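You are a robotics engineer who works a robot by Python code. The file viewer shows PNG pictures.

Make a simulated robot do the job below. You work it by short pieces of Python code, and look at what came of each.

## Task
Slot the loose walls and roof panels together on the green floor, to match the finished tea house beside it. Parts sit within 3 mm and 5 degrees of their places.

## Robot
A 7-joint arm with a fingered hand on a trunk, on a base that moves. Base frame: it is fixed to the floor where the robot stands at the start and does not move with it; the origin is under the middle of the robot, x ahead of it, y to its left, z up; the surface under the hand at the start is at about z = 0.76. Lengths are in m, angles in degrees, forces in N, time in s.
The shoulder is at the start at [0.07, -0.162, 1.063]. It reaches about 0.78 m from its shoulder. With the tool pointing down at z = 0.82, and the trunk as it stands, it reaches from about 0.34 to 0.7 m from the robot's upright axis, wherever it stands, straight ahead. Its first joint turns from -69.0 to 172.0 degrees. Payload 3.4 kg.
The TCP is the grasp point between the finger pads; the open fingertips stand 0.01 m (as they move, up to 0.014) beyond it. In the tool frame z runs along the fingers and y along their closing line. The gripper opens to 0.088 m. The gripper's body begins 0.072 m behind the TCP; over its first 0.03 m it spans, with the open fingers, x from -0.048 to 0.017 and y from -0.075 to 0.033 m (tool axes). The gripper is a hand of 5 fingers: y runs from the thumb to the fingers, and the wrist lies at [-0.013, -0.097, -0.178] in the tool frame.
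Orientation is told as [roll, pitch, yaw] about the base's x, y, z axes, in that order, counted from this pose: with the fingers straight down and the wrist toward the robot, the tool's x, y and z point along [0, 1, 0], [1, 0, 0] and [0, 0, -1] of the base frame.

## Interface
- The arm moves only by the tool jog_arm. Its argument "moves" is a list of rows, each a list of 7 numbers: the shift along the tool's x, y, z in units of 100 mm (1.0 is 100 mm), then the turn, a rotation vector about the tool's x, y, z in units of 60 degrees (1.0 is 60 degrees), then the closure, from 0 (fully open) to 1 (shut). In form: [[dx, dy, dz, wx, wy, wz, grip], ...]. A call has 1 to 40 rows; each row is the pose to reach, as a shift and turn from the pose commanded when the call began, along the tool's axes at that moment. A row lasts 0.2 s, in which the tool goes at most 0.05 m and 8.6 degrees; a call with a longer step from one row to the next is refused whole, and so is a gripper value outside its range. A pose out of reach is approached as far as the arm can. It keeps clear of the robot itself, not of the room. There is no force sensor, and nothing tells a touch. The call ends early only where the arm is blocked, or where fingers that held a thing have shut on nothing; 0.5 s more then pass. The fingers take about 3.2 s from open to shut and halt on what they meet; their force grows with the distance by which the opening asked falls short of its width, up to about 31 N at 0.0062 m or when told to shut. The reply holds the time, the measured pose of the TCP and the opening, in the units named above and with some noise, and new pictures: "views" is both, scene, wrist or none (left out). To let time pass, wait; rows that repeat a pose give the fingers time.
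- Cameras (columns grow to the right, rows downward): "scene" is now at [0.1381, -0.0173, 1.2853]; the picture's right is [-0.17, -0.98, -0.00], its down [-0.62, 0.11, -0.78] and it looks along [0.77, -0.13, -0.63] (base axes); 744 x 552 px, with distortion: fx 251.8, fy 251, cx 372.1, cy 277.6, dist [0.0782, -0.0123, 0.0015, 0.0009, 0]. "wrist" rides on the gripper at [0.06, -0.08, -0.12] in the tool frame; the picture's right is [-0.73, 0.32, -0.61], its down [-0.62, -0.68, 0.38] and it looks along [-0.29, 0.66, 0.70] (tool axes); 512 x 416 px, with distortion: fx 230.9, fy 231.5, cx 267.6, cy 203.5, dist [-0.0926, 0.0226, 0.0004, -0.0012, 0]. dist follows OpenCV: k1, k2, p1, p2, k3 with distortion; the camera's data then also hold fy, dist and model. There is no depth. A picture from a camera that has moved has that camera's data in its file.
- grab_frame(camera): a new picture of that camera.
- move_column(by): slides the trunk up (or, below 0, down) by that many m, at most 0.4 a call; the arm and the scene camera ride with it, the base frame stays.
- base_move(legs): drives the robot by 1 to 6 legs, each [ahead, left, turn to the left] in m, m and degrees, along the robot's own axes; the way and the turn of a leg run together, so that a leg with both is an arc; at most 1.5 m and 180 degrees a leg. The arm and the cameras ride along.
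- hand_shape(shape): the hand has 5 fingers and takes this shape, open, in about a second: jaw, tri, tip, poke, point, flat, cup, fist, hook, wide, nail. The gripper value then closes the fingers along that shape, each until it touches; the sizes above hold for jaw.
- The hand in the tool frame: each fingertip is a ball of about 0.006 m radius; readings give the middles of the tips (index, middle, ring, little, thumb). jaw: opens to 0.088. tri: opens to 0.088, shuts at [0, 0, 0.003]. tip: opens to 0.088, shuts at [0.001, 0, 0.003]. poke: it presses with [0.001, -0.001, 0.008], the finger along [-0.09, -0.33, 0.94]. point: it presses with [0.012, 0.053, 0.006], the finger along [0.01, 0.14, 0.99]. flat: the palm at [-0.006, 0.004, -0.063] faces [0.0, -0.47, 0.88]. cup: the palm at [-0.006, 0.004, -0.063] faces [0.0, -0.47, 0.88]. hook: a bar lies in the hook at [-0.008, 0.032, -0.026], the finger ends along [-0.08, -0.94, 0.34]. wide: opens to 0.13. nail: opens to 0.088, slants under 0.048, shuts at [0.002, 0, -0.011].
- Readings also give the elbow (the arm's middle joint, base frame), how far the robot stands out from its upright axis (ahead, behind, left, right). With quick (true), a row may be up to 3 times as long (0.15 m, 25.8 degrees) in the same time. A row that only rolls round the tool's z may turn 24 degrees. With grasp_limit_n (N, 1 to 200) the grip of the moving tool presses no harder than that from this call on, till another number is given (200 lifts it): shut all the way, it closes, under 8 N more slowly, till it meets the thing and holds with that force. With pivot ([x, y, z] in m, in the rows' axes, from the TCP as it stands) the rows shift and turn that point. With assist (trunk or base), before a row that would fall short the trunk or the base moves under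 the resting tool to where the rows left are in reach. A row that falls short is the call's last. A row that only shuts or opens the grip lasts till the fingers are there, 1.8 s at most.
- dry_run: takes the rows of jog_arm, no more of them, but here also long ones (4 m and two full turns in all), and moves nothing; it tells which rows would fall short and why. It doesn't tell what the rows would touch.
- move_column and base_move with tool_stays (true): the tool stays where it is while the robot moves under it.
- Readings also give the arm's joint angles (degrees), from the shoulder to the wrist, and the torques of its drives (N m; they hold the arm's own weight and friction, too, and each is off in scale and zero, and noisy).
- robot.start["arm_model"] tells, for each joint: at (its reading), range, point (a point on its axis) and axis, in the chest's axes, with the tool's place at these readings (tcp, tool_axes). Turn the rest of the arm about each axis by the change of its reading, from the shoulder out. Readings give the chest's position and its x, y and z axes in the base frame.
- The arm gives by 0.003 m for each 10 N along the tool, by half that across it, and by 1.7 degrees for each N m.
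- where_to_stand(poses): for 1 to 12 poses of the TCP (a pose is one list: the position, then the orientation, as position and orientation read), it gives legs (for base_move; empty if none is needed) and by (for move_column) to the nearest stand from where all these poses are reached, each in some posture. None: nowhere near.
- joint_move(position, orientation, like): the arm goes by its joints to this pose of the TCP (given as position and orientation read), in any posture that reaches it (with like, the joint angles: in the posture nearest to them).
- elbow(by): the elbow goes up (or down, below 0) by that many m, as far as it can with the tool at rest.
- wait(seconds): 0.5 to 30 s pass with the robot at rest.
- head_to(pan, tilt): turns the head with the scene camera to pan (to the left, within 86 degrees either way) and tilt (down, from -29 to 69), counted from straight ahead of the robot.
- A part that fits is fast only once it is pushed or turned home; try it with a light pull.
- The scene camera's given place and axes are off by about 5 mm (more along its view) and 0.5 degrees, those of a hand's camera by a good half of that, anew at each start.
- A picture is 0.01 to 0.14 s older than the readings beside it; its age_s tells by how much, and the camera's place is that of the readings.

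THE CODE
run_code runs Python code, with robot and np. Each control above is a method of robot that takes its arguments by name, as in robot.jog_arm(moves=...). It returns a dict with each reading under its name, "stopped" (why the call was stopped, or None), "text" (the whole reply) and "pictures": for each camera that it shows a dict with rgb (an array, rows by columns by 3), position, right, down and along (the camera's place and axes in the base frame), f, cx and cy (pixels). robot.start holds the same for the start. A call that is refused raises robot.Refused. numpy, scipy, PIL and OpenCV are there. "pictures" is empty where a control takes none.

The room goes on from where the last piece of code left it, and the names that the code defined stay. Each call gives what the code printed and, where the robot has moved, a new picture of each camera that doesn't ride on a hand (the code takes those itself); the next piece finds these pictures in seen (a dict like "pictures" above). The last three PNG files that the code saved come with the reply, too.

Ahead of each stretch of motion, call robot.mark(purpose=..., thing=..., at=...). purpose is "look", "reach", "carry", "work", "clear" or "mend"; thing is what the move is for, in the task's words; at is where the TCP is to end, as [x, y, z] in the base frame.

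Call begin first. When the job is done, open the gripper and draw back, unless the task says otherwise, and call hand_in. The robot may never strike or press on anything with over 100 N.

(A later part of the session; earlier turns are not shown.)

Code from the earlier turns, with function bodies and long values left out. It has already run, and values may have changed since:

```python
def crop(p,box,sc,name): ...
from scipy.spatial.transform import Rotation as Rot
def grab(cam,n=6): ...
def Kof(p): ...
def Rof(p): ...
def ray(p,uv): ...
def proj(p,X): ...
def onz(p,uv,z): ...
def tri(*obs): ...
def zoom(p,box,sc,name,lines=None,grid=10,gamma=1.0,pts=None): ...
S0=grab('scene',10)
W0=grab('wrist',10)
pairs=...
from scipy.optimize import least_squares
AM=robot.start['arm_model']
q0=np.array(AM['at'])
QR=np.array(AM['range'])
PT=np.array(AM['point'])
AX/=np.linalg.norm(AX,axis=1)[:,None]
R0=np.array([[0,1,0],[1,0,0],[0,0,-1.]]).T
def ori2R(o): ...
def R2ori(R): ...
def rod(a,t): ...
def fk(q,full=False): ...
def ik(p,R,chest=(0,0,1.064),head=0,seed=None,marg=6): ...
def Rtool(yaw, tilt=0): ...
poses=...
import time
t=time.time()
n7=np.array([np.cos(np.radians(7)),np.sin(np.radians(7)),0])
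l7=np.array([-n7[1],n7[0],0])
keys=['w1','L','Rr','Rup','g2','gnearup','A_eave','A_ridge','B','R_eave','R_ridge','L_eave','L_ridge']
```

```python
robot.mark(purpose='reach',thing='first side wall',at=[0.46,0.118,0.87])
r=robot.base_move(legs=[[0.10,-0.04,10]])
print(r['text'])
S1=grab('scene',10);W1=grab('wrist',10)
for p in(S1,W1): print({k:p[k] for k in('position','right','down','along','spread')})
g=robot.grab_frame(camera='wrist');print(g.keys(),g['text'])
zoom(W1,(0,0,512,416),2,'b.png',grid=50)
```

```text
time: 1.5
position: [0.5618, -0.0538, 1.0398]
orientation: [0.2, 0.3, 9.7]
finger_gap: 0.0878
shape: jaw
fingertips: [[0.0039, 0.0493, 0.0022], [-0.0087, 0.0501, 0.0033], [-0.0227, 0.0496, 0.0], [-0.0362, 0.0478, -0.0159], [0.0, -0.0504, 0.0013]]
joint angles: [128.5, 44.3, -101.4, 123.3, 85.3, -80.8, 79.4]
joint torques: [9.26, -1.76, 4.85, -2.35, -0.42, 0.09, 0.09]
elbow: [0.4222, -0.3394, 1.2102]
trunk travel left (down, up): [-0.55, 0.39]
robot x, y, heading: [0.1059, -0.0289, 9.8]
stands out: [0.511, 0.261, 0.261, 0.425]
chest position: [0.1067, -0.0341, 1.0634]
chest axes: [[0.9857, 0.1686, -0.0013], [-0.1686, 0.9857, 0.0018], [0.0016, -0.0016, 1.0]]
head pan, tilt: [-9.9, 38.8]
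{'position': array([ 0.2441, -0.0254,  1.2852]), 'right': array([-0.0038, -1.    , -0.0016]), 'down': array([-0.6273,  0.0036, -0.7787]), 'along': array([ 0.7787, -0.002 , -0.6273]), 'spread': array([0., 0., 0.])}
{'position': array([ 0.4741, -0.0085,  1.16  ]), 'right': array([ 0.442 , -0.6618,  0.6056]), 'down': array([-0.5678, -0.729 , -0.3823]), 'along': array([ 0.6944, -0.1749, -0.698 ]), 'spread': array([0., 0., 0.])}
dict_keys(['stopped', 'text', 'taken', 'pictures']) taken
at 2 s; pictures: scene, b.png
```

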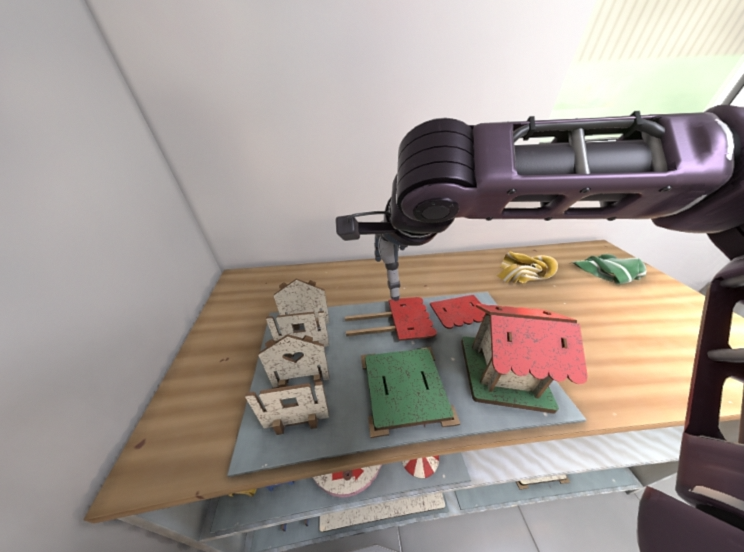

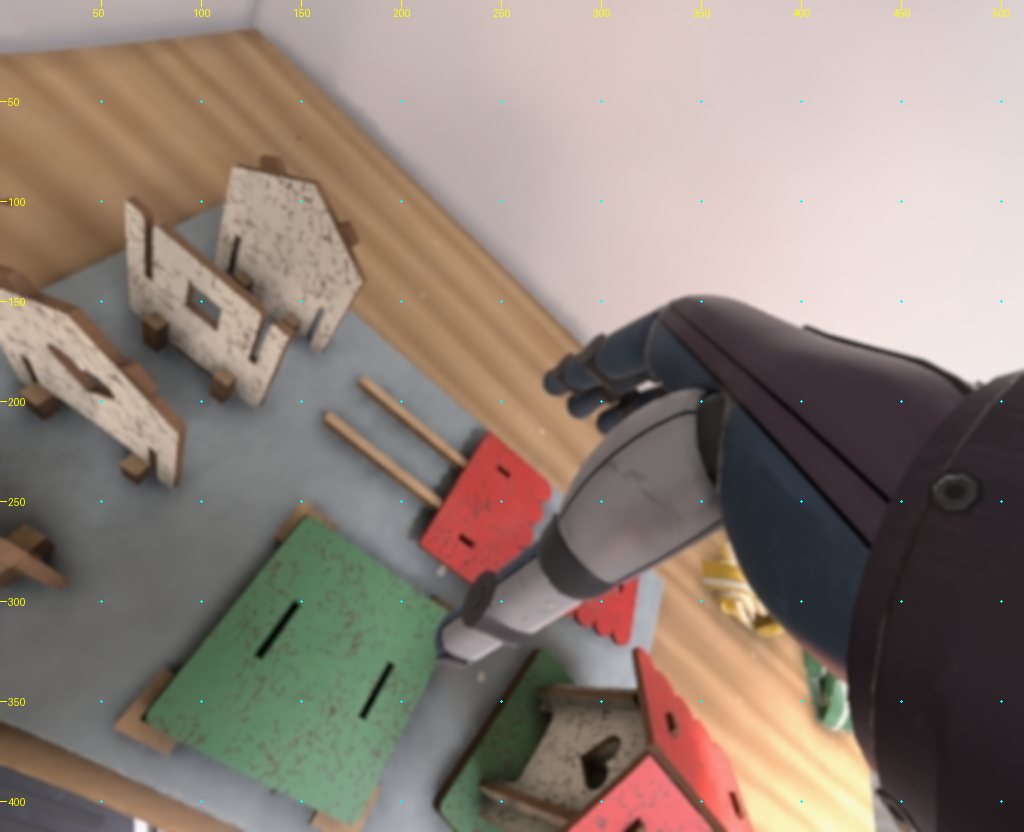

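```python
zoom(W1,(210,280,390,416),7,'a.png',gamma=0.7)
zoom(W1,(0,65,195,255),6,'b.png',gamma=0.8)
zoom(S1,(420,280,600,425),7,'c.png',gamma=0.8)
```

```text
at 2 s; pictures: a.png, b.png, c.png
```

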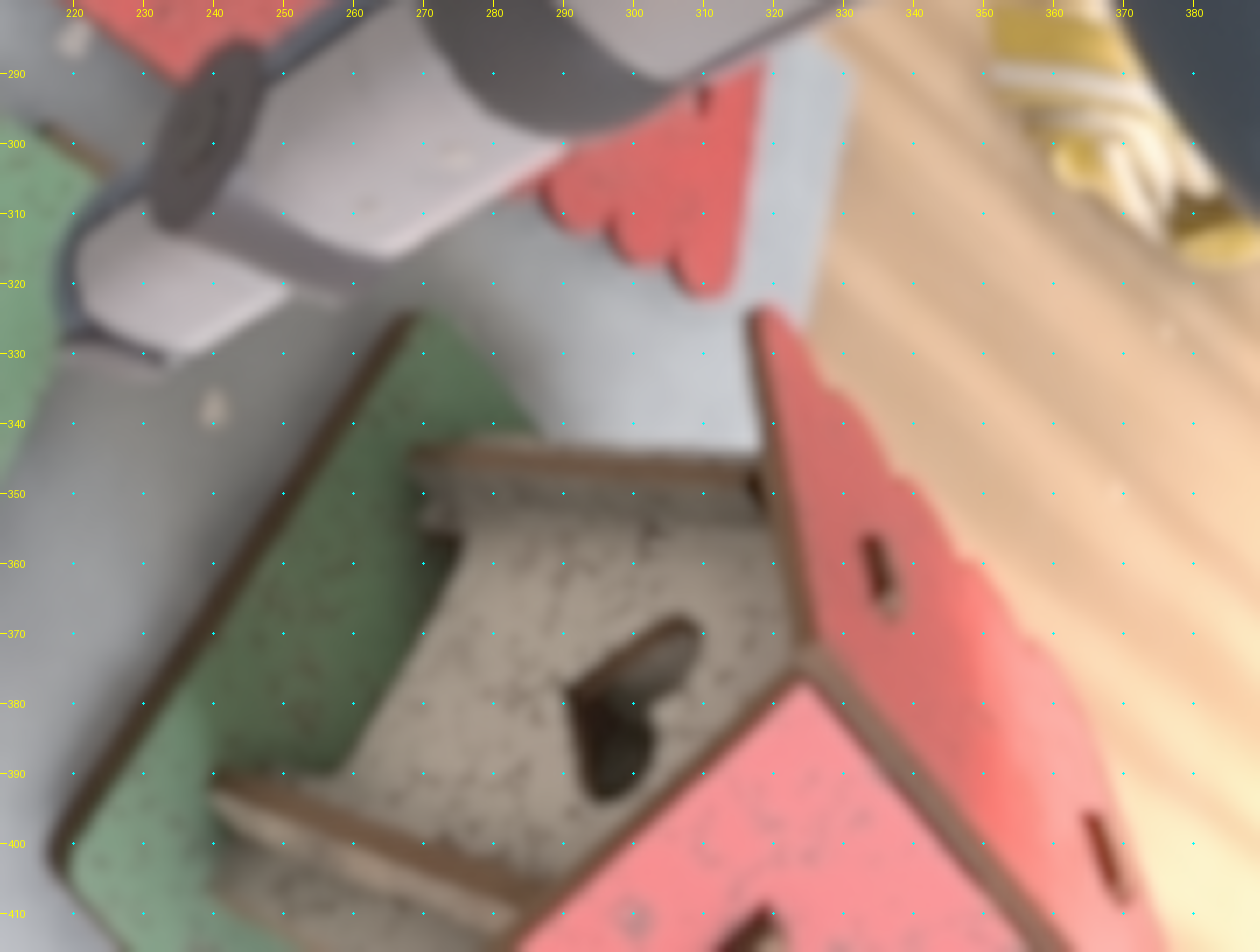

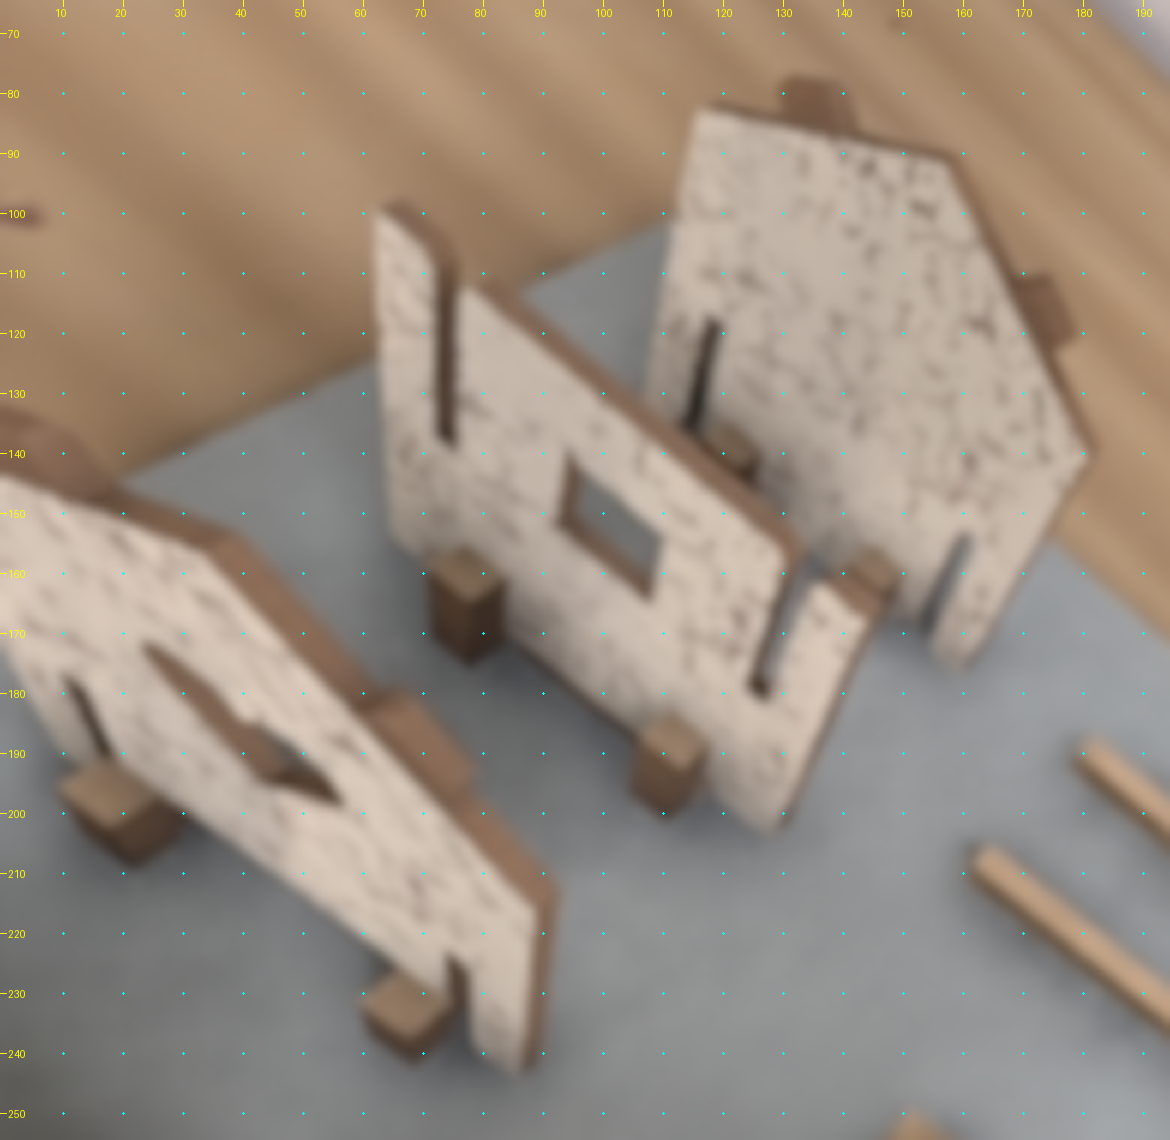

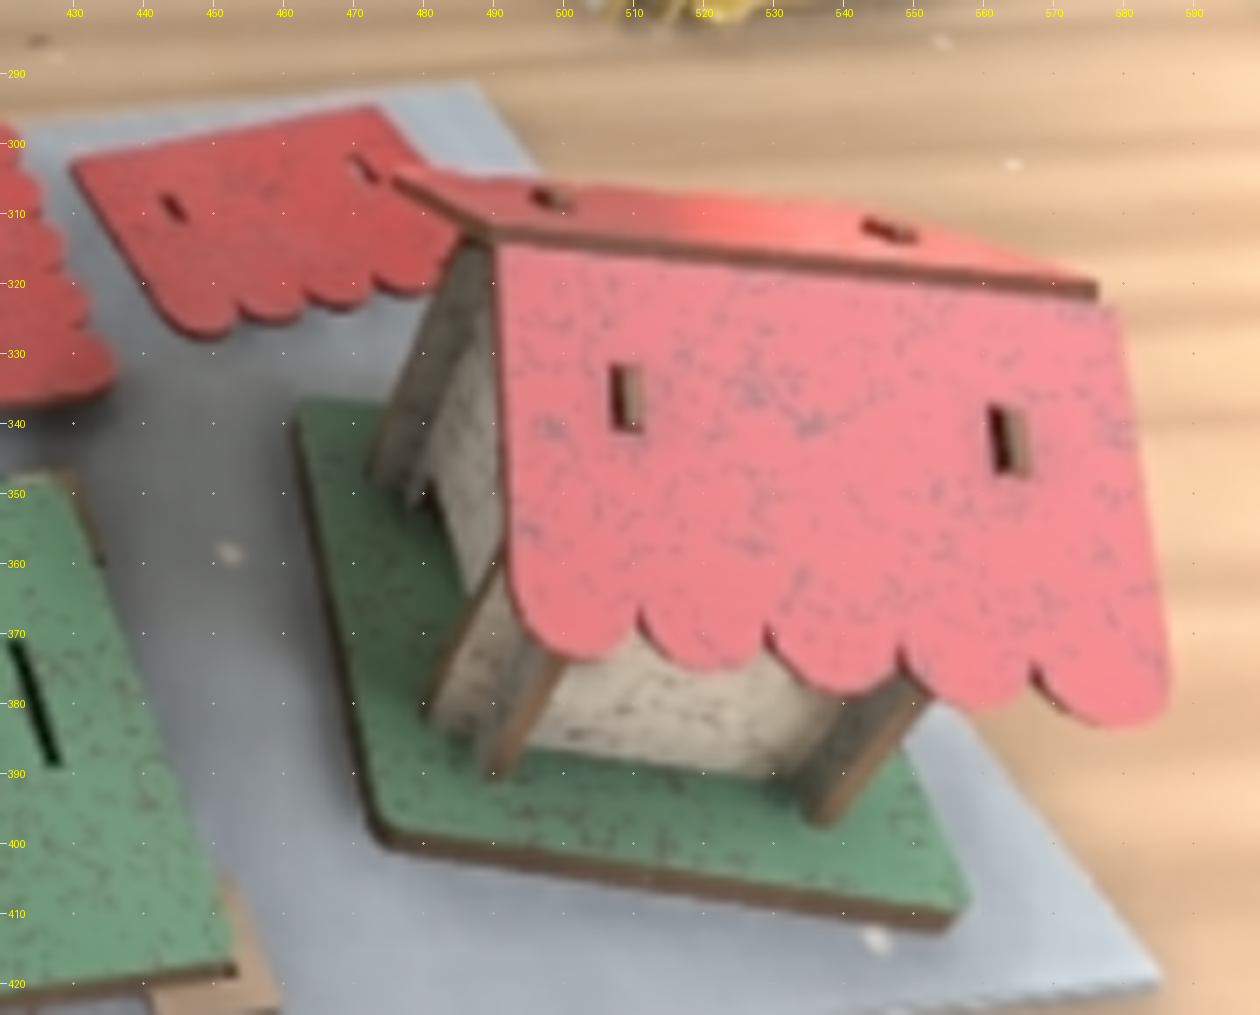

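```python
def Tof(p):
    T=np.eye(4);T[:3,:3]=Rof(p);T[:3,3]=p['position'];return T
def mkT(p,R):
    T=np.eye(4);T[:3,:3]=R;T[:3,3]=p;return T
inv=np.linalg.inv
A=inv(Tof(S0))@Tof(W0);B=inv(Tof(S1))@Tof(W1);D=inv(A)@B
print(D[:3,3]*1000,Rot.from_matrix(D[:3,:3]).as_rotvec(degrees=True))
LOG=[(robot.start,W0),(r,W1)]
for rr,w in LOG:
    T=inv(mkT(rr['position'],ori2R(rr['orientation'])))@Tof(w);print(T[:3,3],Rot.from_matrix(T[:3,:3]).as_rotvec(degrees=True))
import os;print(os.cpu_count())
zoom(S1,(235,270,345,440),7,'a.png')
zoom(S1,(335,285,470,445),7,'b.png')
zoom(W1,(50,180,290,416),5,'c.png',gamma=0.8)
```

```text
[ 1.5726 -0.177   1.0879] [-0.0903 -0.0123 -0.0617]
[ 0.0603 -0.0806 -0.1186] [-39.2089  45.7832 136.0601]
[ 0.0598 -0.0794 -0.1196] [-39.5719  45.7497 136.0067]
2
at 2 s; pictures: a.png, b.png, c.png
```

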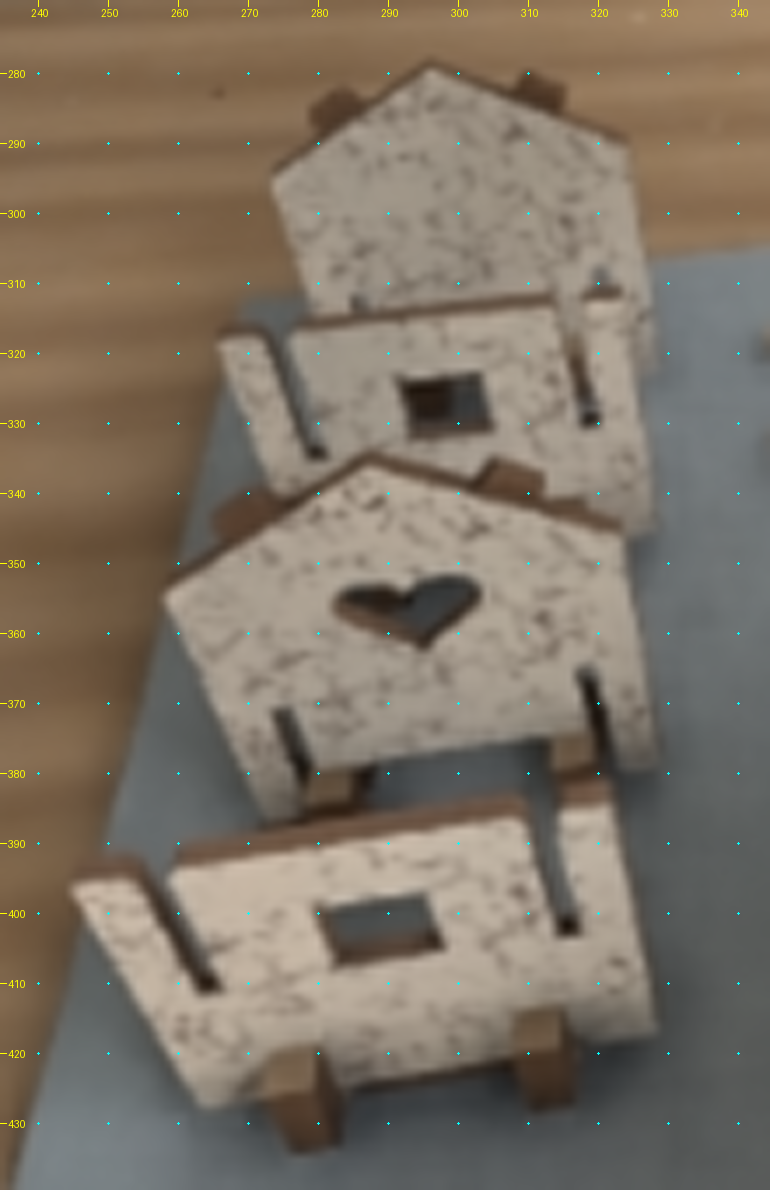

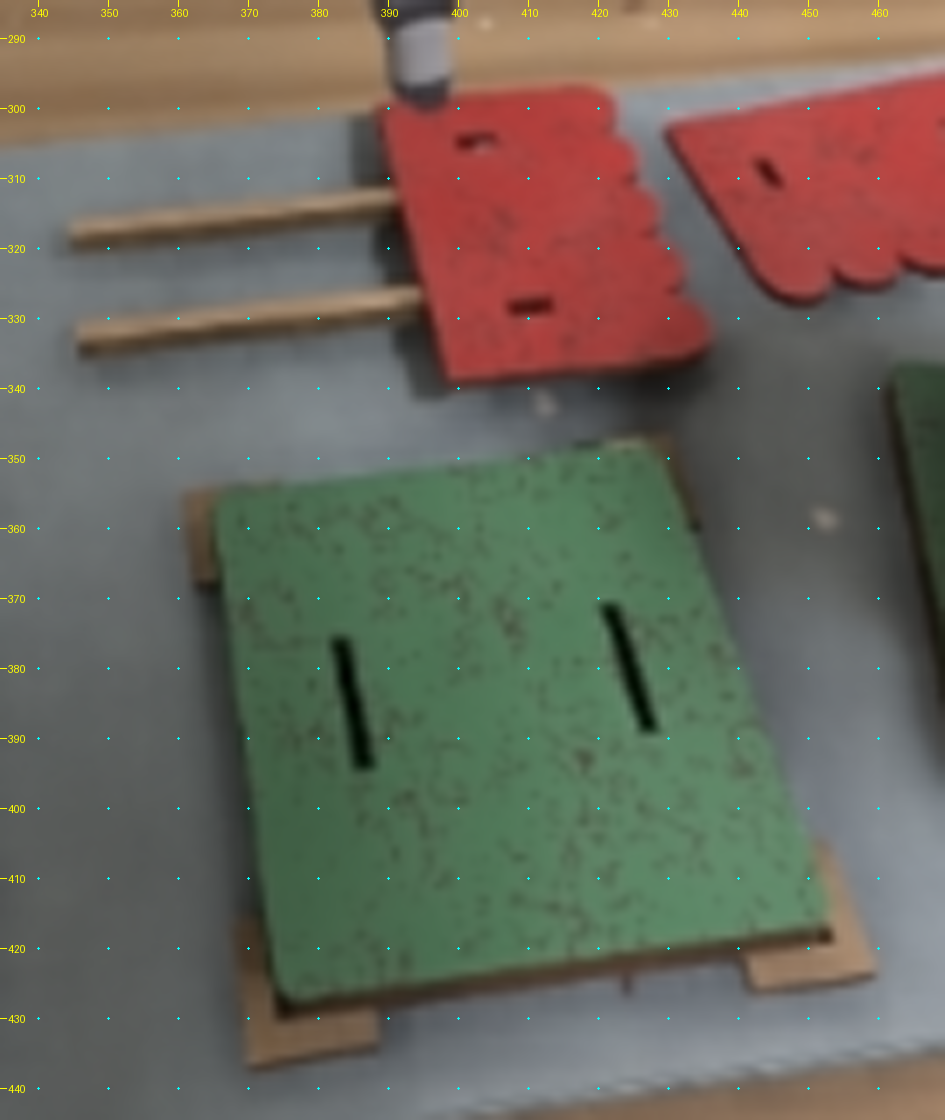

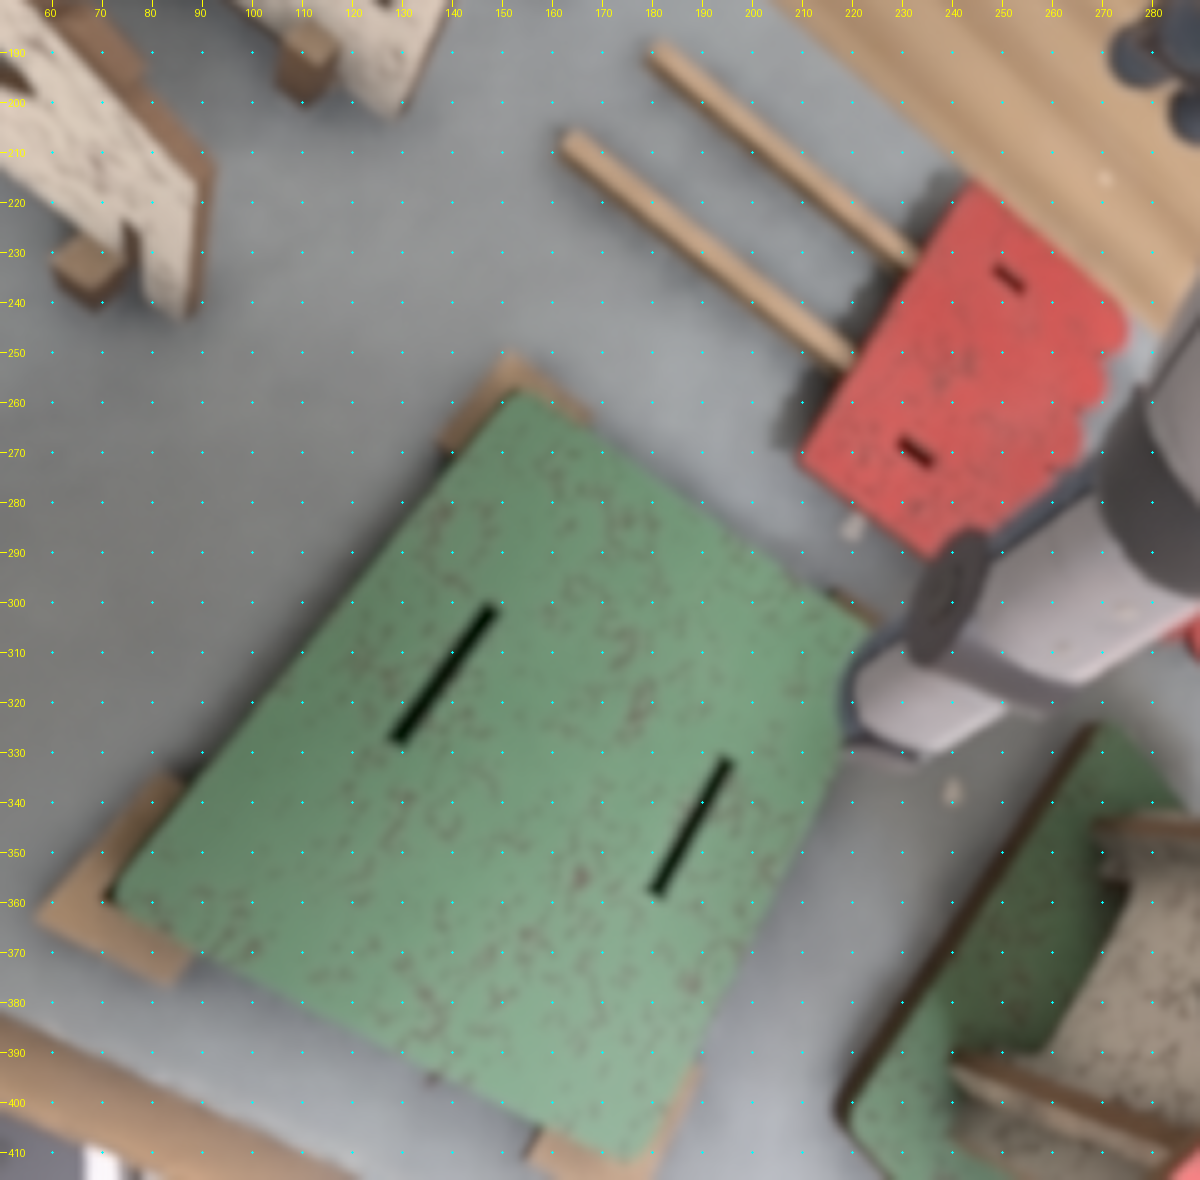

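```python
src=r'''
import numpy as np, cv2, scipy.sparse as sp
from scipy.spatial.transform import Rotation as Rot
from PIL import Image, ImageDraw
P={};PRI={}
def addp(k,v,s): P[k]=float(v);PRI[k]=(float(v),float(s))
def add6(k,v,s):
    for i in range(6): addp(k+'.%d'%i,v[i],s[i])
def g6(k): return np.array([P[k+'.%d'%i] for i in range(6)])
def k6(k): return [k+'.%d'%i for i in range(6)]
def T6(v):
    a,b,c=np.radians(v[3:6]);ca,sa,cb,sb,cc,sc=np.cos(a),np.sin(a),np.cos(b),np.sin(b),np.cos(c),np.sin(c)
    return np.array([[cc*cb,cc*sb*sa-sc*ca,cc*sb*ca+sc*sa,v[0]],[sc*cb,sc*sb*sa+cc*ca,sc*sb*ca-cc*sa,v[1]],[-sb,cb*sa,cb*ca,v[2]],[0,0,0,1.]])
def v6(T): return np.r_[T[:3,3],Rot.from_matrix(T[:3,:3]).as_euler('xyz',degrees=True)]
def sym(h): # right half from bottom to top -> ccw loop
    h=np.array(h,float);m=h[::-1]*[-1,1]
    if abs(h[-1,0])<1e-9: m=m[1:]
    if abs(h[0,0])<1e-9: m=m[:-1]
    return np.r_[h,m]
def rect(x0,x1,y0,y1): return np.array([[x0,y0],[x1,y0],[x1,y1],[x0,y1]],float)
UP=np.array([[0,0,1,0],[1,0,0,0],[0,1,0,0],[0,0,0,1.]]) # u->y, v->z, w->x
I4=np.eye(4)
# a shape is a list of (loops,w0,w1,M,faceclass)
def side():
    p=P;g=p['gs'];s=p['sw']/2;H=p['Hs'];c=p['sc'];ch=p['sch'];t=p['t']/2
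    o=sym([(p['Ls']/2,0),(p['Ls']/2,H),(g+s+c,H),(g+s,H-ch),(g+s,p['hs']),(g-s,p['hs']),(g-s,H-ch),(g-s-c,H)])
    tab=sym([(p['tw']/2-p['tc'],-p['td']),(p['tw']/2,-p['td']+p['tch']),(p['tw']/2,0)])
    return [([o,rect(-p['ww']/2,p['ww']/2,p['wv0'],p['wv1'])[::-1]],-t,t,UP,'f'),([tab],-t,t,UP,'b')]
def gable(heart=False):
    p=P;g=p['ss'];s=p['gw']/2;t=p['t']/2;W=p['Wg']/2;a=np.radians(p['pitch']);Ha=p['Ha'];c=p['gc'];ch=p['gch'];hb=p['hb']
    o=sym([(g-s-p['gc2'],hb),(g-s,hb+ch),(g-s,p['hg']),(g+s,p['hg']),(g+s,ch),(g+s+c,0),(W,0),(W,Ha-W*np.tan(a)),(0,Ha)])
    L=[o]
    if heart:
        th=np.linspace(0,2*np.pi,20,endpoint=False)
        hx=np.sin(th)**3;hy=(13*np.cos(th)-5*np.cos(2*th)-2*np.cos(3*th)-np.cos(4*th)+17)/29
        h=sym([(0,0),(0.85,0.52),(1,0.72),(0.88,0.92),(0.52,1),(0.2,0.94),(0,0.8)])[::-1]
        L.append(h*[p['hw'],p['hh']]+[0,p['h0']])
    out=[(L,-t,t,UP,'f')]
    l=p['gtl']/2;h=p['gth'];c=p['gtc'];ch=p['gtch']
    tb=np.array([(-l,0),(l,0),(l,h-ch),(l-c,h),(-l+c,h),(-l,h-ch)])
    tb[:,0]+=p['gtd']+tb[:,1]*p['gtsk']
    tr=np.c_[tb[:,0]*np.cos(a)+tb[:,1]*np.sin(a),Ha-tb[:,0]*np.sin(a)+tb[:,1]*np.cos(a)]
    out+=[([tr],-t,t,UP,'b'),([(tr*[-1,1])[::-1]],-t,t,UP,'b')]
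    return out
def gheart(): return gable(True)
def floor():
    p=P;a=p['Lf']/2;b=p['Wf']/2;r=p['fr'];o=[]
    for k,(sx,sy) in enumerate([(1,1),(-1,1),(-1,-1),(1,-1)]):
        for th in np.radians([0,30,60,90])+k*np.pi/2: o.append((sx*(a-r)+r*np.cos(th),sy*(b-r)+r*np.sin(th)))
    l=p['fl']/2;w=p['fw']/2;s=p['ss']
    return [([np.array(o),rect(-l,l,s-w,s+w)[::-1],rect(-l,l,-s-w,-s+w)[::-1]],-p['tf'],0,I4,'f')]
def roof(): # x along ridge, y from ridge to eave, z=0 underside
    p=P;L=p['Lr']/2;r=L/5;W=p['Wr'];d=p['rs'];o=[(-L,0),(L,0)]
    for i in range(5):
        for th in np.linspace(0,np.pi,7)[(0 if i==0 else 1):]: o.append((L-r-2*r*i+r*np.cos(th),W-d+d*np.sin(th)))
    g=p['gs'];w=p['rw']/2;l=p['rl']/2;c=p['rd']
    return [([np.array(o),rect(g-w,g+w,c-l,c+l)[::-1],rect(-g-w,-g+w,c-l,c+l)[::-1]],0,p['tr'],I4,'f')]
def camT(v): return v['T']@T6(g6(v['cam']))@T6(g6(v['name']))
def pj(p,Xc):
    z=np.maximum(Xc[:,2],5);x=Xc[:,0]/z;y=Xc[:,1]/z
    r=np.hypot(x,y);k=np.minimum(1,2.0/np.maximum(r,1e-9));x=x*k;y=y*k
    k1,k2,p1,p2,k3=p['dist'];r2=x*x+y*y;f=1+k1*r2+k2*r2**2
    return np.c_[p['f']*(x*f+2*p1*x*y+p2*(r2+2*x*x))+p['cx'],p['fy']*(y*f+p1*(r2+2*y*y)+2*p2*x*y)+p['cy']]
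def ap(T,X): return X@T[:3,:3].T+T[:3,3]
def verts(v,topo=False):
    C=np.linalg.inv(camT(v));V=[];F=[];E=[];n=0
    for pi,(name,shape,pose) in enumerate(v['parts']):
        T0=C@pose(v)
        for loops,w0,w1,M,fc in shape():
            T=T0@M;f0=len(F)
            if topo:
                cl=name if fc=='f' else name+'#'
                F+= [[[],-T[:3,2],cl],[[],T[:3,2],cl]]
            for li,L in enumerate(loops):
                m=len(L);V.append(ap(T,np.c_[L,np.full(m,w0)]));V.append(ap(T,np.c_[L,np.full(m,w1)]))
                if topo:
                    F[f0][0].append(np.arange(n,n+m));F[f0+1][0].append(np.arange(n+m,n+2*m))
                    for i in range(m):
                        j=(i+1)%m;d=L[j]-L[i];nn=T[:3,:3]@np.array([d[1],-d[0],0]);nn/=np.linalg.norm(nn)+1e-12
                        fid=len(F);F.append([[np.array([n+i,n+j,n+m+j,n+m+i])],nn,name+'#'])
                        E+=[(n+i,n+j,f0,fid,pi),(n+m+i,n+m+j,f0+1,fid,pi),(n+j,n+m+j,fid,fid+j-i,pi)]
                n+=2*m
    V=np.concatenate(V)
    return (V,F,np.array(E)) if topo else V
_RAY={}
def rays(p):
    k=p['f']
    if k not in _RAY:
        h,w=p['rgb'].shape[:2];u=np.stack(np.meshgrid(np.arange(w),np.arange(h)),-1).astype(float).reshape(-1,1,2)
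        K=np.array([[p['f'],0,p['cx']],[0,p['fy'],p['cy']],[0,0,1.]])
        _RAY[k]=cv2.undistortPointsIter(u,K,np.array(p['dist']),None,None,(3,50,1e-9)).reshape(h,w,2).astype(np.float32)
    return _RAY[k]
def fill(loops,x0,y0,w,h):
    A=np.concatenate(loops)-[x0,y0];B=np.concatenate([np.roll(l,-1,0) for l in loops])-[x0,y0]
    ys=np.arange(h)[:,None];c=(A[:,1]<=ys)!=(B[:,1]<=ys);yi,ei=np.nonzero(c)
    x=A[ei,0]+(yi-A[ei,1])/(B[ei,1]-A[ei,1])*(B[ei,0]-A[ei,0])
    acc=np.zeros((h,w+1),np.uint8);np.add.at(acc,(yi,np.clip(np.ceil(x),0,w).astype(int)),1)
    return (np.cumsum(acc,1,dtype=np.uint8)[:,:w]&1)>0
SIG={'wrist':1.15,'scene':0.5};S=4
def gb(a,s): return cv2.GaussianBlur(a,(0,0),s,borderType=cv2.BORDER_REPLICATE)
def bb(a,k): return cv2.blur(cv2.blur(a,(k,k)),(k,k))
def analyse(v,extra=0.,sig=None):
    p=v['p'];V,F,E=verts(v,True);U=pj(p,V);Hh,Ww=p['rgb'].shape[:2]
    x0,y0=np.maximum(np.floor(U.min(0))-8,0).astype(int);x1,y1=np.minimum(np.ceil(U.max(0))+9,[Ww,Hh]).astype(int)
    w,h=x1-x0,y1-y0
    ry=cv2.resize(rays(p)[y0:y1,x0:x1],None,fx=S,fy=S,interpolation=cv2.INTER_LINEAR)
    ID=np.full((h*S,w*S),-1,np.int32);Z=np.zeros((h*S,w*S),np.float32)
    ss=lambda u:(u-[x0,y0]+0.5)*S-0.5
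    for fid,(loops,nn,cl) in enumerate(F):
        d=nn@V[loops[0][0]]
        if d>=-1e-3: continue
        LL=[]
        for l in loops:
            a=V[l];b=np.roll(a,-1,0);k=int(np.clip(np.abs(U[l]-np.roll(U[l],-1,0)).max()/10,1,12));t=(np.arange(k)/k)[None,:,None]
            LL.append(ss(pj(p,(a[:,None]*(1-t)+b[:,None]*t).reshape(-1,3))))
        a0=np.maximum(np.floor(LL[0].min(0)),0).astype(int);a1=np.minimum(np.ceil(LL[0].max(0))+1,[w*S,h*S]).astype(int)
        if (a1<=a0).any(): continue
        m=fill(LL,a0[0],a0[1],a1[0]-a0[0],a1[1]-a0[1]);sl=(slice(a0[1],a1[1]),slice(a0[0],a1[0]))
        iz=(ry[sl][...,0]*nn[0]+ry[sl][...,1]*nn[1]+nn[2])/d
        m&=iz>Z[sl];Z[sl][m]=iz[m];ID[sl][m]=fid
    cls=['bg']+sorted(set(f[2] for f in F));cid=np.array([cls.index(f[2]) for f in F]+[0]);CL=cid[ID].astype(np.uint8)
    sg=np.hypot(sig or SIG[v['cam']],extra)
    I=p['rgbf'].astype(np.float32);I=(gb(I,extra) if extra>0 else I)[y0:y1,x0:x1]
    ok=np.ones((Hh,Ww),np.uint8)
    for poly in v.get('mask',[]): cv2.fillPoly(ok,[np.array(poly,np.int32)],0)
    if 'ok' in v: ok&=v['ok']
    ok[:2]=0;ok[-2:]=0;ok[:,:2]=0;ok[:,-2:]=0
    ok=ok[y0:y1,x0:x1].astype(np.float32)
    M=[];C=np.zeros((len(cls),h,w,3),np.float32);act=[]
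    for c in range(len(cls)):
        m=cv2.resize((CL==c).astype(np.float32),(w,h),interpolation=cv2.INTER_AREA)
        if m.sum()<0.3: continue
        m=gb(m,sg);yy,xx=np.nonzero(m>1e-3)
        if len(yy)==0: continue
        sl=(slice(yy.min(),yy.max()+1),slice(xx.min(),xx.max()+1));m=m[sl][...,None];o=ok[sl][...,None]
        k=(15 if cls[c].endswith('#') else 9)+2*int(extra*2)
        wt=(m**6*o+1e-12).astype(np.float64);C[c][sl]=bb(wt*I[sl],k)/np.maximum(bb(wt,k),1e-12)[...,None]
        act.append((c,sl,m,m*o,k,bb(m*o,k)[...,None]+2e-3))
    def resid():
        R=I.copy()
        for c,sl,m,mo,k,den in act: R[sl]-=m*C[c][sl]
        return R
    R=resid()
    for it in range(5):
        for c,sl,m,mo,k,den in act:
            if not cls[c].endswith('#'): continue
            d=bb(mo*R[sl],k)/den*1.4;new=np.clip(C[c][sl]+d,0,255);R[sl]-=m*(new-C[c][sl]);C[c][sl]=new
    # edge samples
    ln=np.linalg.norm(U[E[:,0]]-U[E[:,1]],axis=1);k=np.clip(np.ceil(ln),1,400).astype(int)
    ei=np.repeat(np.arange(len(E)),k);t=np.concatenate([(np.arange(a)+.5)/a for a in k])[:,None]
    ia,ib=E[ei,0],E[ei,1];X=V[ia]*(1-t)+V[ib]*t;u=pj(p,X);du=(pj(p,X+(V[ib]-V[ia])*1e-3)-u)*1e3/k[ei][:,None]
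    ds=np.linalg.norm(du,axis=1)+1e-9;n=np.c_[du[:,1],-du[:,0]]/ds[:,None]
    us=ss(u);ins=(us[:,0]>3)&(us[:,1]>3)&(us[:,0]<w*S-4)&(us[:,1]<h*S-4)
    ei,t,ia,ib,u,ds,n,us,X=[a[ins] for a in(ei,t,ia,ib,u,ds,n,us,X)]
    pp=np.round(us+0.9*n).astype(int);pm=np.round(us-0.9*n).astype(int);fp=ID[pp[:,1],pp[:,0]];fm=ID[pm[:,1],pm[:,0]]
    adj=lambda f:(f==E[ei,2])|(f==E[ei,3])
    vis=(adj(fp)|adj(fm))&(cid[fp]!=cid[fm])
    skip=[i for i,q in enumerate(v['parts']) if q[0] in v.get('skip',[])]
    vis&=~np.isin(E[ei,4],skip)
    ei,t,ia,ib,u,ds,n,fp,fm=[a[vis] for a in(ei,t,ia,ib,u,ds,n,fp,fm)]
    ul=u-[x0,y0];ui=np.round(ul).astype(int)
    dC=C[cid[fm],ui[:,1],ui[:,0]]-C[cid[fp],ui[:,1],ui[:,0]]
    s2=sg*sg+1/12;rr=int(np.ceil(2.6*np.sqrt(s2)));o=np.stack(np.meshgrid(np.arange(-rr,rr+1),np.arange(-rr,rr+1)),-1).reshape(-1,2)
    q=ui[:,None]+o;G=np.exp(-((q-ul[:,None])**2).sum(-1)/(2*s2));G*=(ds/G.sum(1))[:,None]
    G*=(q[...,0]>=0)&(q[...,1]>=0)&(q[...,0]<w)&(q[...,1]<h)
    A=sp.csr_matrix((G.ravel(),((np.clip(q[...,1],0,h-1)*w+np.clip(q[...,0],0,w-1)).ravel(),np.repeat(np.arange(len(u)),len(o)))),shape=(h*w,len(u)))
    e2=gb((R**2).mean(-1),2.0+extra);Wt=ok/(e2+25)/(24*max(s2,1))
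    AW=A.T.multiply(Wt.ravel()).tocsr();Q=(AW@A).tocoo();Q.data*=(dC[Q.row]*dC[Q.col]).sum(1)
    b=((AW@R.reshape(-1,3))*dC).sum(1)
    near=np.asarray(A.sum(1)).reshape(h,w)*ok
    return dict(Q=Q.tocsr(),b=b,ia=ia,ib=ib,t=t,n=n,u=u,R=R,I=I,box=(x0,y0,x1,y1),rms=float(np.sqrt(((R**2).mean(-1)*near).sum()/(near.sum()+1e-9))),V=V,ok=ok)
EXTRA=[]
def fit(views,keys,sched=(0,0,0),gain=1.3,verbose=True,extra=()):
    keys=list(dict.fromkeys(keys))
    for ex in sched:
        H=np.diag([1/PRI[k][1]**2 for k in keys]);g=np.array([(PRI[k][0]-P[k])/PRI[k][1]**2 for k in keys]);rm=[]
        for v in views:
            a=analyse(v,ex*(1 if v['cam']=='wrist' else 0.6));D=np.zeros((len(a['u']),len(keys)));rm.append(round(a['rms'],1))
            others=set(x['name'] for x in views)-{v['name']}-set(v.get('dep',[]))
            for j,k in enumerate(keys):
                if k.split('.')[0] in others: continue
                P[k]+=0.01;V=verts(v);P[k]-=0.01
                if np.abs(V-a['V']).max()<1e-9: continue
                D[:,j]=((pj(v['p'],V[a['ia']]*(1-a['t'])+V[a['ib']]*a['t'])-a['u'])*a['n']).sum(1)/0.01
            wv=v.get('w',1);H+=wv*D.T@(a['Q']@D);g+=wv*D.T@a['b']
        for f in extra:
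            r0=f();J=np.zeros((len(r0),len(keys)))
            for j,k in enumerate(keys): P[k]+=0.01;J[:,j]=(f()-r0)/0.01;P[k]-=0.01
            H+=J.T@J;g-=J.T@r0
        d=np.linalg.solve(H,g)*gain
        for k,x in zip(keys,d): P[k]+=x
        if verbose: print(ex,rm,'max step',keys[np.abs(d).argmax()],round(np.abs(d).max(),2))
    return dict(zip(keys,np.sqrt(np.diag(np.linalg.inv(H)))))
def show(v,name,box=None,sc=None,gamma=0.8,res=False):
    a=analyse(v);x0,y0,x1,y1=box or a['box'];sc=sc or max(1,int(1200/max(x1-x0,y1-y0)))
    im=v['p']['rgbf'].copy()
    if res:
        b=a['box'];im[:]=128;im[b[1]:b[3],b[0]:b[2]]=128+3*a['R']*a['ok'][...,None];gamma=1
    im=cv2.resize(im[y0:y1,x0:x1],None,fx=sc,fy=sc,interpolation=cv2.INTER_CUBIC);im=(255*(np.clip(im,0,255)/255)**gamma).astype(np.uint8)
    if not res:
        u=np.round((a['u']-[x0,y0]+.5)*sc-.5).astype(int);m=(u[:,0]>=0)&(u[:,1]>=0)&(u[:,0]<im.shape[1]-1)&(u[:,1]<im.shape[0]-1);u=u[m]
        im[u[:,1],u[:,0]]=(0,255,255)
        if sc>=5: im[u[:,1]+1,u[:,0]]=(0,255,255);im[u[:,1],u[:,0]+1]=(0,255,255);im[u[:,1]-1,u[:,0]]=(0,255,255);im[u[:,1],u[:,0]-1]=(0,255,255)
    for poly in v.get('mask',[]): cv2.polylines(im,[((np.array(poly)-[x0,y0]+.5)*sc).astype(np.int32)],True,(255,0,255))
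    im=Image.fromarray(im);d=ImageDraw.Draw(im);g=10 if sc>=5 else 20
    for x in range((x0//g+1)*g,x1,g): X=(x-x0+.5)*sc;d.line([(X,0),(X,6)],fill=(255,255,0));d.text((X-8,7),str(x),fill=(255,255,0))
    for y in range((y0//g+1)*g,y1,g): Y=(y-y0+.5)*sc;d.line([(0,Y),(6,Y)],fill=(255,255,0));d.text((8,Y-5),str(y),fill=(255,255,0))
    im.save(name)
'''
open('eng.py','w').write(src);exec(src)
for k,v,s in [('t',4.5,1),('gs',45,3),('sw',6,1.5),('Hs',114,6),('sc',2,1),('sch',4,2),('Ls',124,5),('hs',58,5),('tw',40,3),('tc',1.5,1),('tch',3,1),('td',7,2),('ww',26,4),('wv0',62,5),('wv1',90,5),
 ('ss',43.5,3),('gw',6,1.5),('Wg',122,5),('pitch',34,4),('Ha',157,6),('gc',2,1),('gc2',2,1),('gch',4,2),('hb',15,8),('hg',56,5),('hw',18,4),('hh',32,5),('h0',73,6),('gtl',14,3),('gth',8,3),('gtc',1.5,1),('gtch',3,1.5),('gtd',39,4),('gtsk',0,0.2),
 ('Lf',156,5),('Wf',152,5),('fr',5,2),('fl',42,3),('fw',5.5,1.5),('tf',9,2),('Lr',150,6),('Wr',95,6),('rs',13,3),('rw',6,1.5),('rl',16,3),('rd',38,4),('tr',4.5,1)]: addp(k,v,s)
add6('scene',[0]*6,[4,4,6,.5,.5,.5]);add6('wrist',[0]*6,[2.5,2.5,3.5,.3,.3,.3])
def Tmm(p):
    T=Tof(p);T[:3,3]*=1000;return T
VW={}
def mkview(name,p,parts,mask=(),s=(0.8,0.12),**kw):
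    cam='wrist' if p['rgb'].shape[1]==512 else 'scene'
    add6(name,[0]*6,[s[0]]*3+[s[1]]*3);VW[name]=dict(name=name,p=p,cam=cam,T=Tmm(p),parts=list(parts),mask=list(mask),**kw);return VW[name]
def stat(k): return lambda v:T6(g6(k))
add6('fl_',[532,-96,768,0,0,7],[10,10,10,.1,.1,4])
add6('w1',[461,119,765,0,0,7],[10,10,10,.5,2,4]);add6('w2',[630,141,765,0,0,7],[10,10,10,.5,2,4])
add6('gh',[543,129,759,0,0,7],[10,10,10,.2,2,4]);add6('g2',[712,152,759,0,0,7],[10,10,10,.2,2,4])
add6('rA',[722,-86,767,0,0,187],[15,15,10,.2,.2,6]);add6('rB',[800,-265,759,0,0,107],[20,20,10,.2,.2,8])
add6('fh',[520,-310,768,0,0,-105],[30,30,10,.1,.1,10])
PARTS={k:(k,s,stat(k)) for k,s in dict(fl_=floor,w1=side,w2=side,gh=gheart,g2=gable,rA=roof,rB=roof).items()}
addp('rgap',0.5,1.5);addp('rup',0,0.5)
def roofT(sg): return T6([0,0,0,0,0,0 if sg>0 else 180])@T6([0,0,P['Ha'],-P['pitch'],0,0])@T6([0,P['rgap'],P['rup'],0,0,0])
FH=[('hf',floor,stat('fh'))]+[('hs%d'%s,side,(lambda v,s=s:T6(g6('fh'))@T6([0,s*P['ss'],0,0,0,90]))) for s in(1,-1)]+\
   [('hg%d'%s,gable if s>0 else gheart,(lambda v,s=s:T6(g6('fh'))@T6([s*P['gs'],0,0,0,0,0]))) for s in(1,-1)]+[('hr%d'%s,roof,(lambda v,s=s:T6(g6('fh'))@roofT(s))) for s in(1,-1)]
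HM_open=[(268,190),(276,176),(300,163),(335,143),(512,143),(512,416),(420,416),(420,340),(385,318),(358,268),(305,296),(268,320),(234,336),(214,332),(214,312),(230,298),(236,283),(255,281),(268,270),(278,252),(296,222),(282,208)]
allp=list(PARTS.values())+FH
mkview('S0',S0,allp,[[(372,230),(402,230),(401,303),(389,303),(384,270),(372,262)]]);mkview('S1',S1,allp,[[(372,230),(402,230),(401,303),(389,303),(384,270),(372,262)]])
mkview('W0',W0,allp,[HM_open]);mkview('W1',W1,allp,[HM_open])
# point start
t=lambda:-P['t']/2
pts=[('fl_',lambda:(P['fl']/2,P['ss'],0),{'S0':(357.2,335.6),'W0':(170.3,224),'S1':(383.2,375.6),'W1':(148,301)}),
('fl_',lambda:(-P['fl']/2,P['ss'],0),{'S0':(361.5,348.4),'W0':(158.7,244.3),'S1':(386.6,394.4),'W1':(128.6,328.4)}),
('fl_',lambda:(P['fl']/2,-P['ss'],0),{'S0':(389,327.4),'W0':(213,247.6),'S1':(421.5,370.7),'W1':(195,331.4)}),
('fl_',lambda:(-P['fl']/2,-P['ss'],0),{'S0':(395,339.7),'W0':(204.7,267.9),'S1':(427.3,389),'W1':(180.6,358.4)}),
('rA',lambda:(-P['gs'],P['rd'],P['tr']),{'S0':(368.5,279.2),'W0':(247.6,173.2),'S1':(402.5,304.8),'W1':(251.4,235.3)}),
('rA',lambda:(P['gs'],P['rd'],P['tr']),{'S0':(376.8,296.6),'W0':(236,200.7),'S1':(410.2,328.2),'W1':(232.8,270)}),
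('rA',lambda:(P['Lr']/2,0,P['tr']),{'S0':(368,305.8),'W0':(216.3,200.8),'S1':(398.3,338.6),'W1':(209,271.5)}),
('rB',lambda:(P['gs'],P['rd'],P['tr']),{'S0':(404.3,279),'W0':(279.4,207.6),'S1':(444.3,309.2)}),
('rB',lambda:(-P['gs'],P['rd'],P['tr']),{'S0':(426.3,272.5),'S1':(471.3,303.6)}),
('rB',lambda:(P['Lr']/2,0,P['tr']),{'S1':(429.6,302.3)}),('rB',lambda:(-P['Lr']/2,0,P['tr']),{'S1':(473,294.2)}),
('w1',lambda:(t(),-P['ww']/2,P['wv0']),{'S0':(285.3,362.8),'W0':(33.3,181.3),'S1':(298,405)}),
('w1',lambda:(t(),P['ww']/2,P['wv1']),{'S0':(268.4,357.5),'W0':(3,155),'S1':(279.6,398.8)}),
('w1',lambda:(t(),-P['gs'],P['hs']),{'S0':(301.2,358.9),'W0':(60.6,197.3),'S1':(315.8,403)}),
('w1',lambda:(t(),-P['Ls']/2,0),{'S0':(313.2,372.8),'W0':(73.5,219.5),'S1':(328.5,417)}),
('w1',lambda:(t(),-P['Ls']/2,P['Hs']),{'S0':(305,339),'W0':(73,182.5),'S1':(321.7,384)}),
('w1',lambda:(t(),P['Ls']/2,P['Hs']),{'S0':(236.5,356.7),'S1':(244.3,396)}),
('gh',lambda:(t(),0,P['Ha']),{'S0':(268.5,305.2),'W0':(75,85),'S1':(287,336.5),'W1':(33,157)}),
('gh',lambda:(t(),P['Wg']/2,P['Ha']-P['Wg']/2*np.tan(np.radians(P['pitch']))),{'S0':(242.3,326),'W0':(21.5,78),'S1':(257.8,355)}),
('gh',lambda:(t(),-P['Wg']/2,P['Ha']-P['Wg']/2*np.tan(np.radians(P['pitch']))),{'S0':(302,312.8),'W0':(118,142),'S1':(323.3,346),'W1':(88.5,216.5)}),
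('gh',lambda:(t(),-P['ss'],P['hg']),{'S0':(298.8,332),'W0':(102,157),'S1':(318,365),'W1':(75.5,223.7)}),
('gh',lambda:(t(),-P['Wg']/2,0),{'W0':(110,182),'S1':(328.5,379.5),'W1':(86.5,244)}),
('w2',lambda:(t(),P['Ls']/2,P['Hs']),{'S0':(244.3,297),'W0':(75.3,47.5),'S1':(265.5,318),'W1':(62,99.5)}),
('w2',lambda:(t(),-P['gs'],P['hs']),{'S0':(295.3,305),'W0':(137,122),'S1':(318.8,330.4),'W1':(126,181)}),
('w2',lambda:(t(),-P['Ls']/2,0),{'W0':(137.5,148.5),'W1':(128,204)}),
('g2',lambda:(t(),0,P['Ha']),{'S0':(268.6,261.4),'W0':(156,39),'S1':(296,279.3),'W1':(157,91.5)}),
('g2',lambda:(t(),P['Wg']/2,P['Ha']-P['Wg']/2*np.tan(np.radians(P['pitch']))),{'S0':(247.5,279),'W0':(115,35),'S1':(273,295.5),'W1':(115.5,82.5)}),
('g2',lambda:(t(),-P['Wg']/2,P['Ha']-P['Wg']/2*np.tan(np.radians(P['pitch']))),{'S0':(296.3,270.6),'W0':(179,84.5),'S1':(324.3,290.3),'W1':(181,140.3)}),
('g2',lambda:(t(),-P['Wg']/2,0),{'W0':(160.5,127),'W1':(159,177.5)}),
]
def hr(sg,x,y): return lambda:ap(roofT(sg),np.array([x(),y(),P['tr']]))
pts+=[('fh',hr(-1,lambda:P['Lr']/2,lambda:0),{'S0':(437,269),'S1':(490.3,314.5),'W1':(324.2,376)}),
('fh',hr(-1,lambda:-P['Lr']/2,lambda:0),{'S0':(499.5,268),'S1':(579,323),'W0':(375,308.5)}),
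('fh',hr(-1,lambda:-P['gs'],lambda:P['rd']),{'S0':(490,283),'S1':(563.3,342.5),'W0':(352.5,316.5)}),
('fh',lambda:(-P['Lf']/2+1.5,-P['Wf']/2+1.5,0),{'S0':(432,339.5),'S1':(474,397.5),'W1':(219,403)}),
('fh',lambda:(P['Lf']/2-1.5,-P['Wf']/2+1.5,0),{'S0':(493,338.3),'S1':(557.5,409.3),'W0':(295.5,347.5)})]
def ptres(pts):
    return np.concatenate([pj(VW[n]['p'],ap(inv(camT(VW[n]))@T6(g6(k)),np.array([f()],float)))[0]-u for k,f,o in pts for n,u in o.items()])
def ptfit(fun,keys,s=0.5):
    def f(x):
        for k,a in zip(keys,x): P[k]=a
        return np.r_[fun()/s,[(P[k]-PRI[k][0])/PRI[k][1] for k in keys]]
    x=np.array([P[k] for k in keys])
    for it in range(6):
        r0=f(x);J=np.array([(f(x+0.01*e)-r0)/0.01 for e in np.eye(len(x))]).T;x=x-np.linalg.lstsq(J,r0,rcond=None)[0]
    f(x);e=fun();print('rms px',e.std(),'max',np.abs(e).max())
ptfit(lambda:ptres(pts),list(P))
def rep(names,sd=None):
    for k in names: print(k,np.round(g6(k),2),'' if sd is None else np.round([sd.get(x,0) for x in k6(k)],2))
def dims(sd=None): print(', '.join('%s=%.2f'%(k,v)+('' if not sd or k not in sd else '(%.2f)'%sd[k]) for k,v in P.items() if '.' not in k))
rep(['scene','wrist','fl_','w1','gh','w2','g2','rA','rB','fh']);dims()
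t0=time.time();show(VW['W1'],'a.png',sc=3);show(VW['S1'],'b.png',sc=4);print(time.time()-t0)
```

```text
rms px 0.2629470066146748 max 1.1677712601970143
scene [-0.91 -0.83 -0.85  0.35  0.38 -0.12] 
wrist [-0.05  0.26  4.02  0.11  0.08 -0.04] 
fl_ [530.6  -98.23 775.71  -0.     0.     7.58] 
w1 [461.32 114.92 767.34   0.09   0.05   7.77] 
gh [543.91 125.86 756.16   0.07  -0.49   7.13] 
w2 [623.38 136.42 766.85   0.08   0.79   8.29] 
g2 [705.56 146.81 757.03  -0.01   0.28   7.87] 
rA [711.03 -86.76 774.18   0.    -0.06 186.81] 
rB [ 804.08 -270.57  757.98    0.     -0.01  104.92] 
fh [ 565.29 -318.48  774.45   -0.      0.01  -97.33] 
t=4.57, gs=43.63, sw=6.00, Hs=117.11, sc=2.00, sch=4.00, Ls=118.95, hs=59.17, tw=40.00, tc=1.50, tch=3.00, td=7.00, ww=25.08, wv0=61.95, wv1=91.42, ss=42.76, gw=6.00, Wg=119.28, pitch=35.46, Ha=160.76, gc=2.00, gc2=2.00, gch=4.00, hb=15.00, hg=59.92, hw=18.00, hh=32.00, h0=73.00, gtl=14.00, gth=8.00, gtc=1.50, gtch=3.00, gtd=39.00, gtsk=-0.00, Lf=154.07, Wf=150.16, fr=5.00, fl=40.37, fw=5.50, tf=9.00, Lr=143.66, Wr=95.00, rs=13.00, rw=6.00, rl=16.00, rd=36.46, tr=5.13, rgap=-0.14, rup=0.14
1.45503830909729
at 2 s; pictures: a.png, b.png
```

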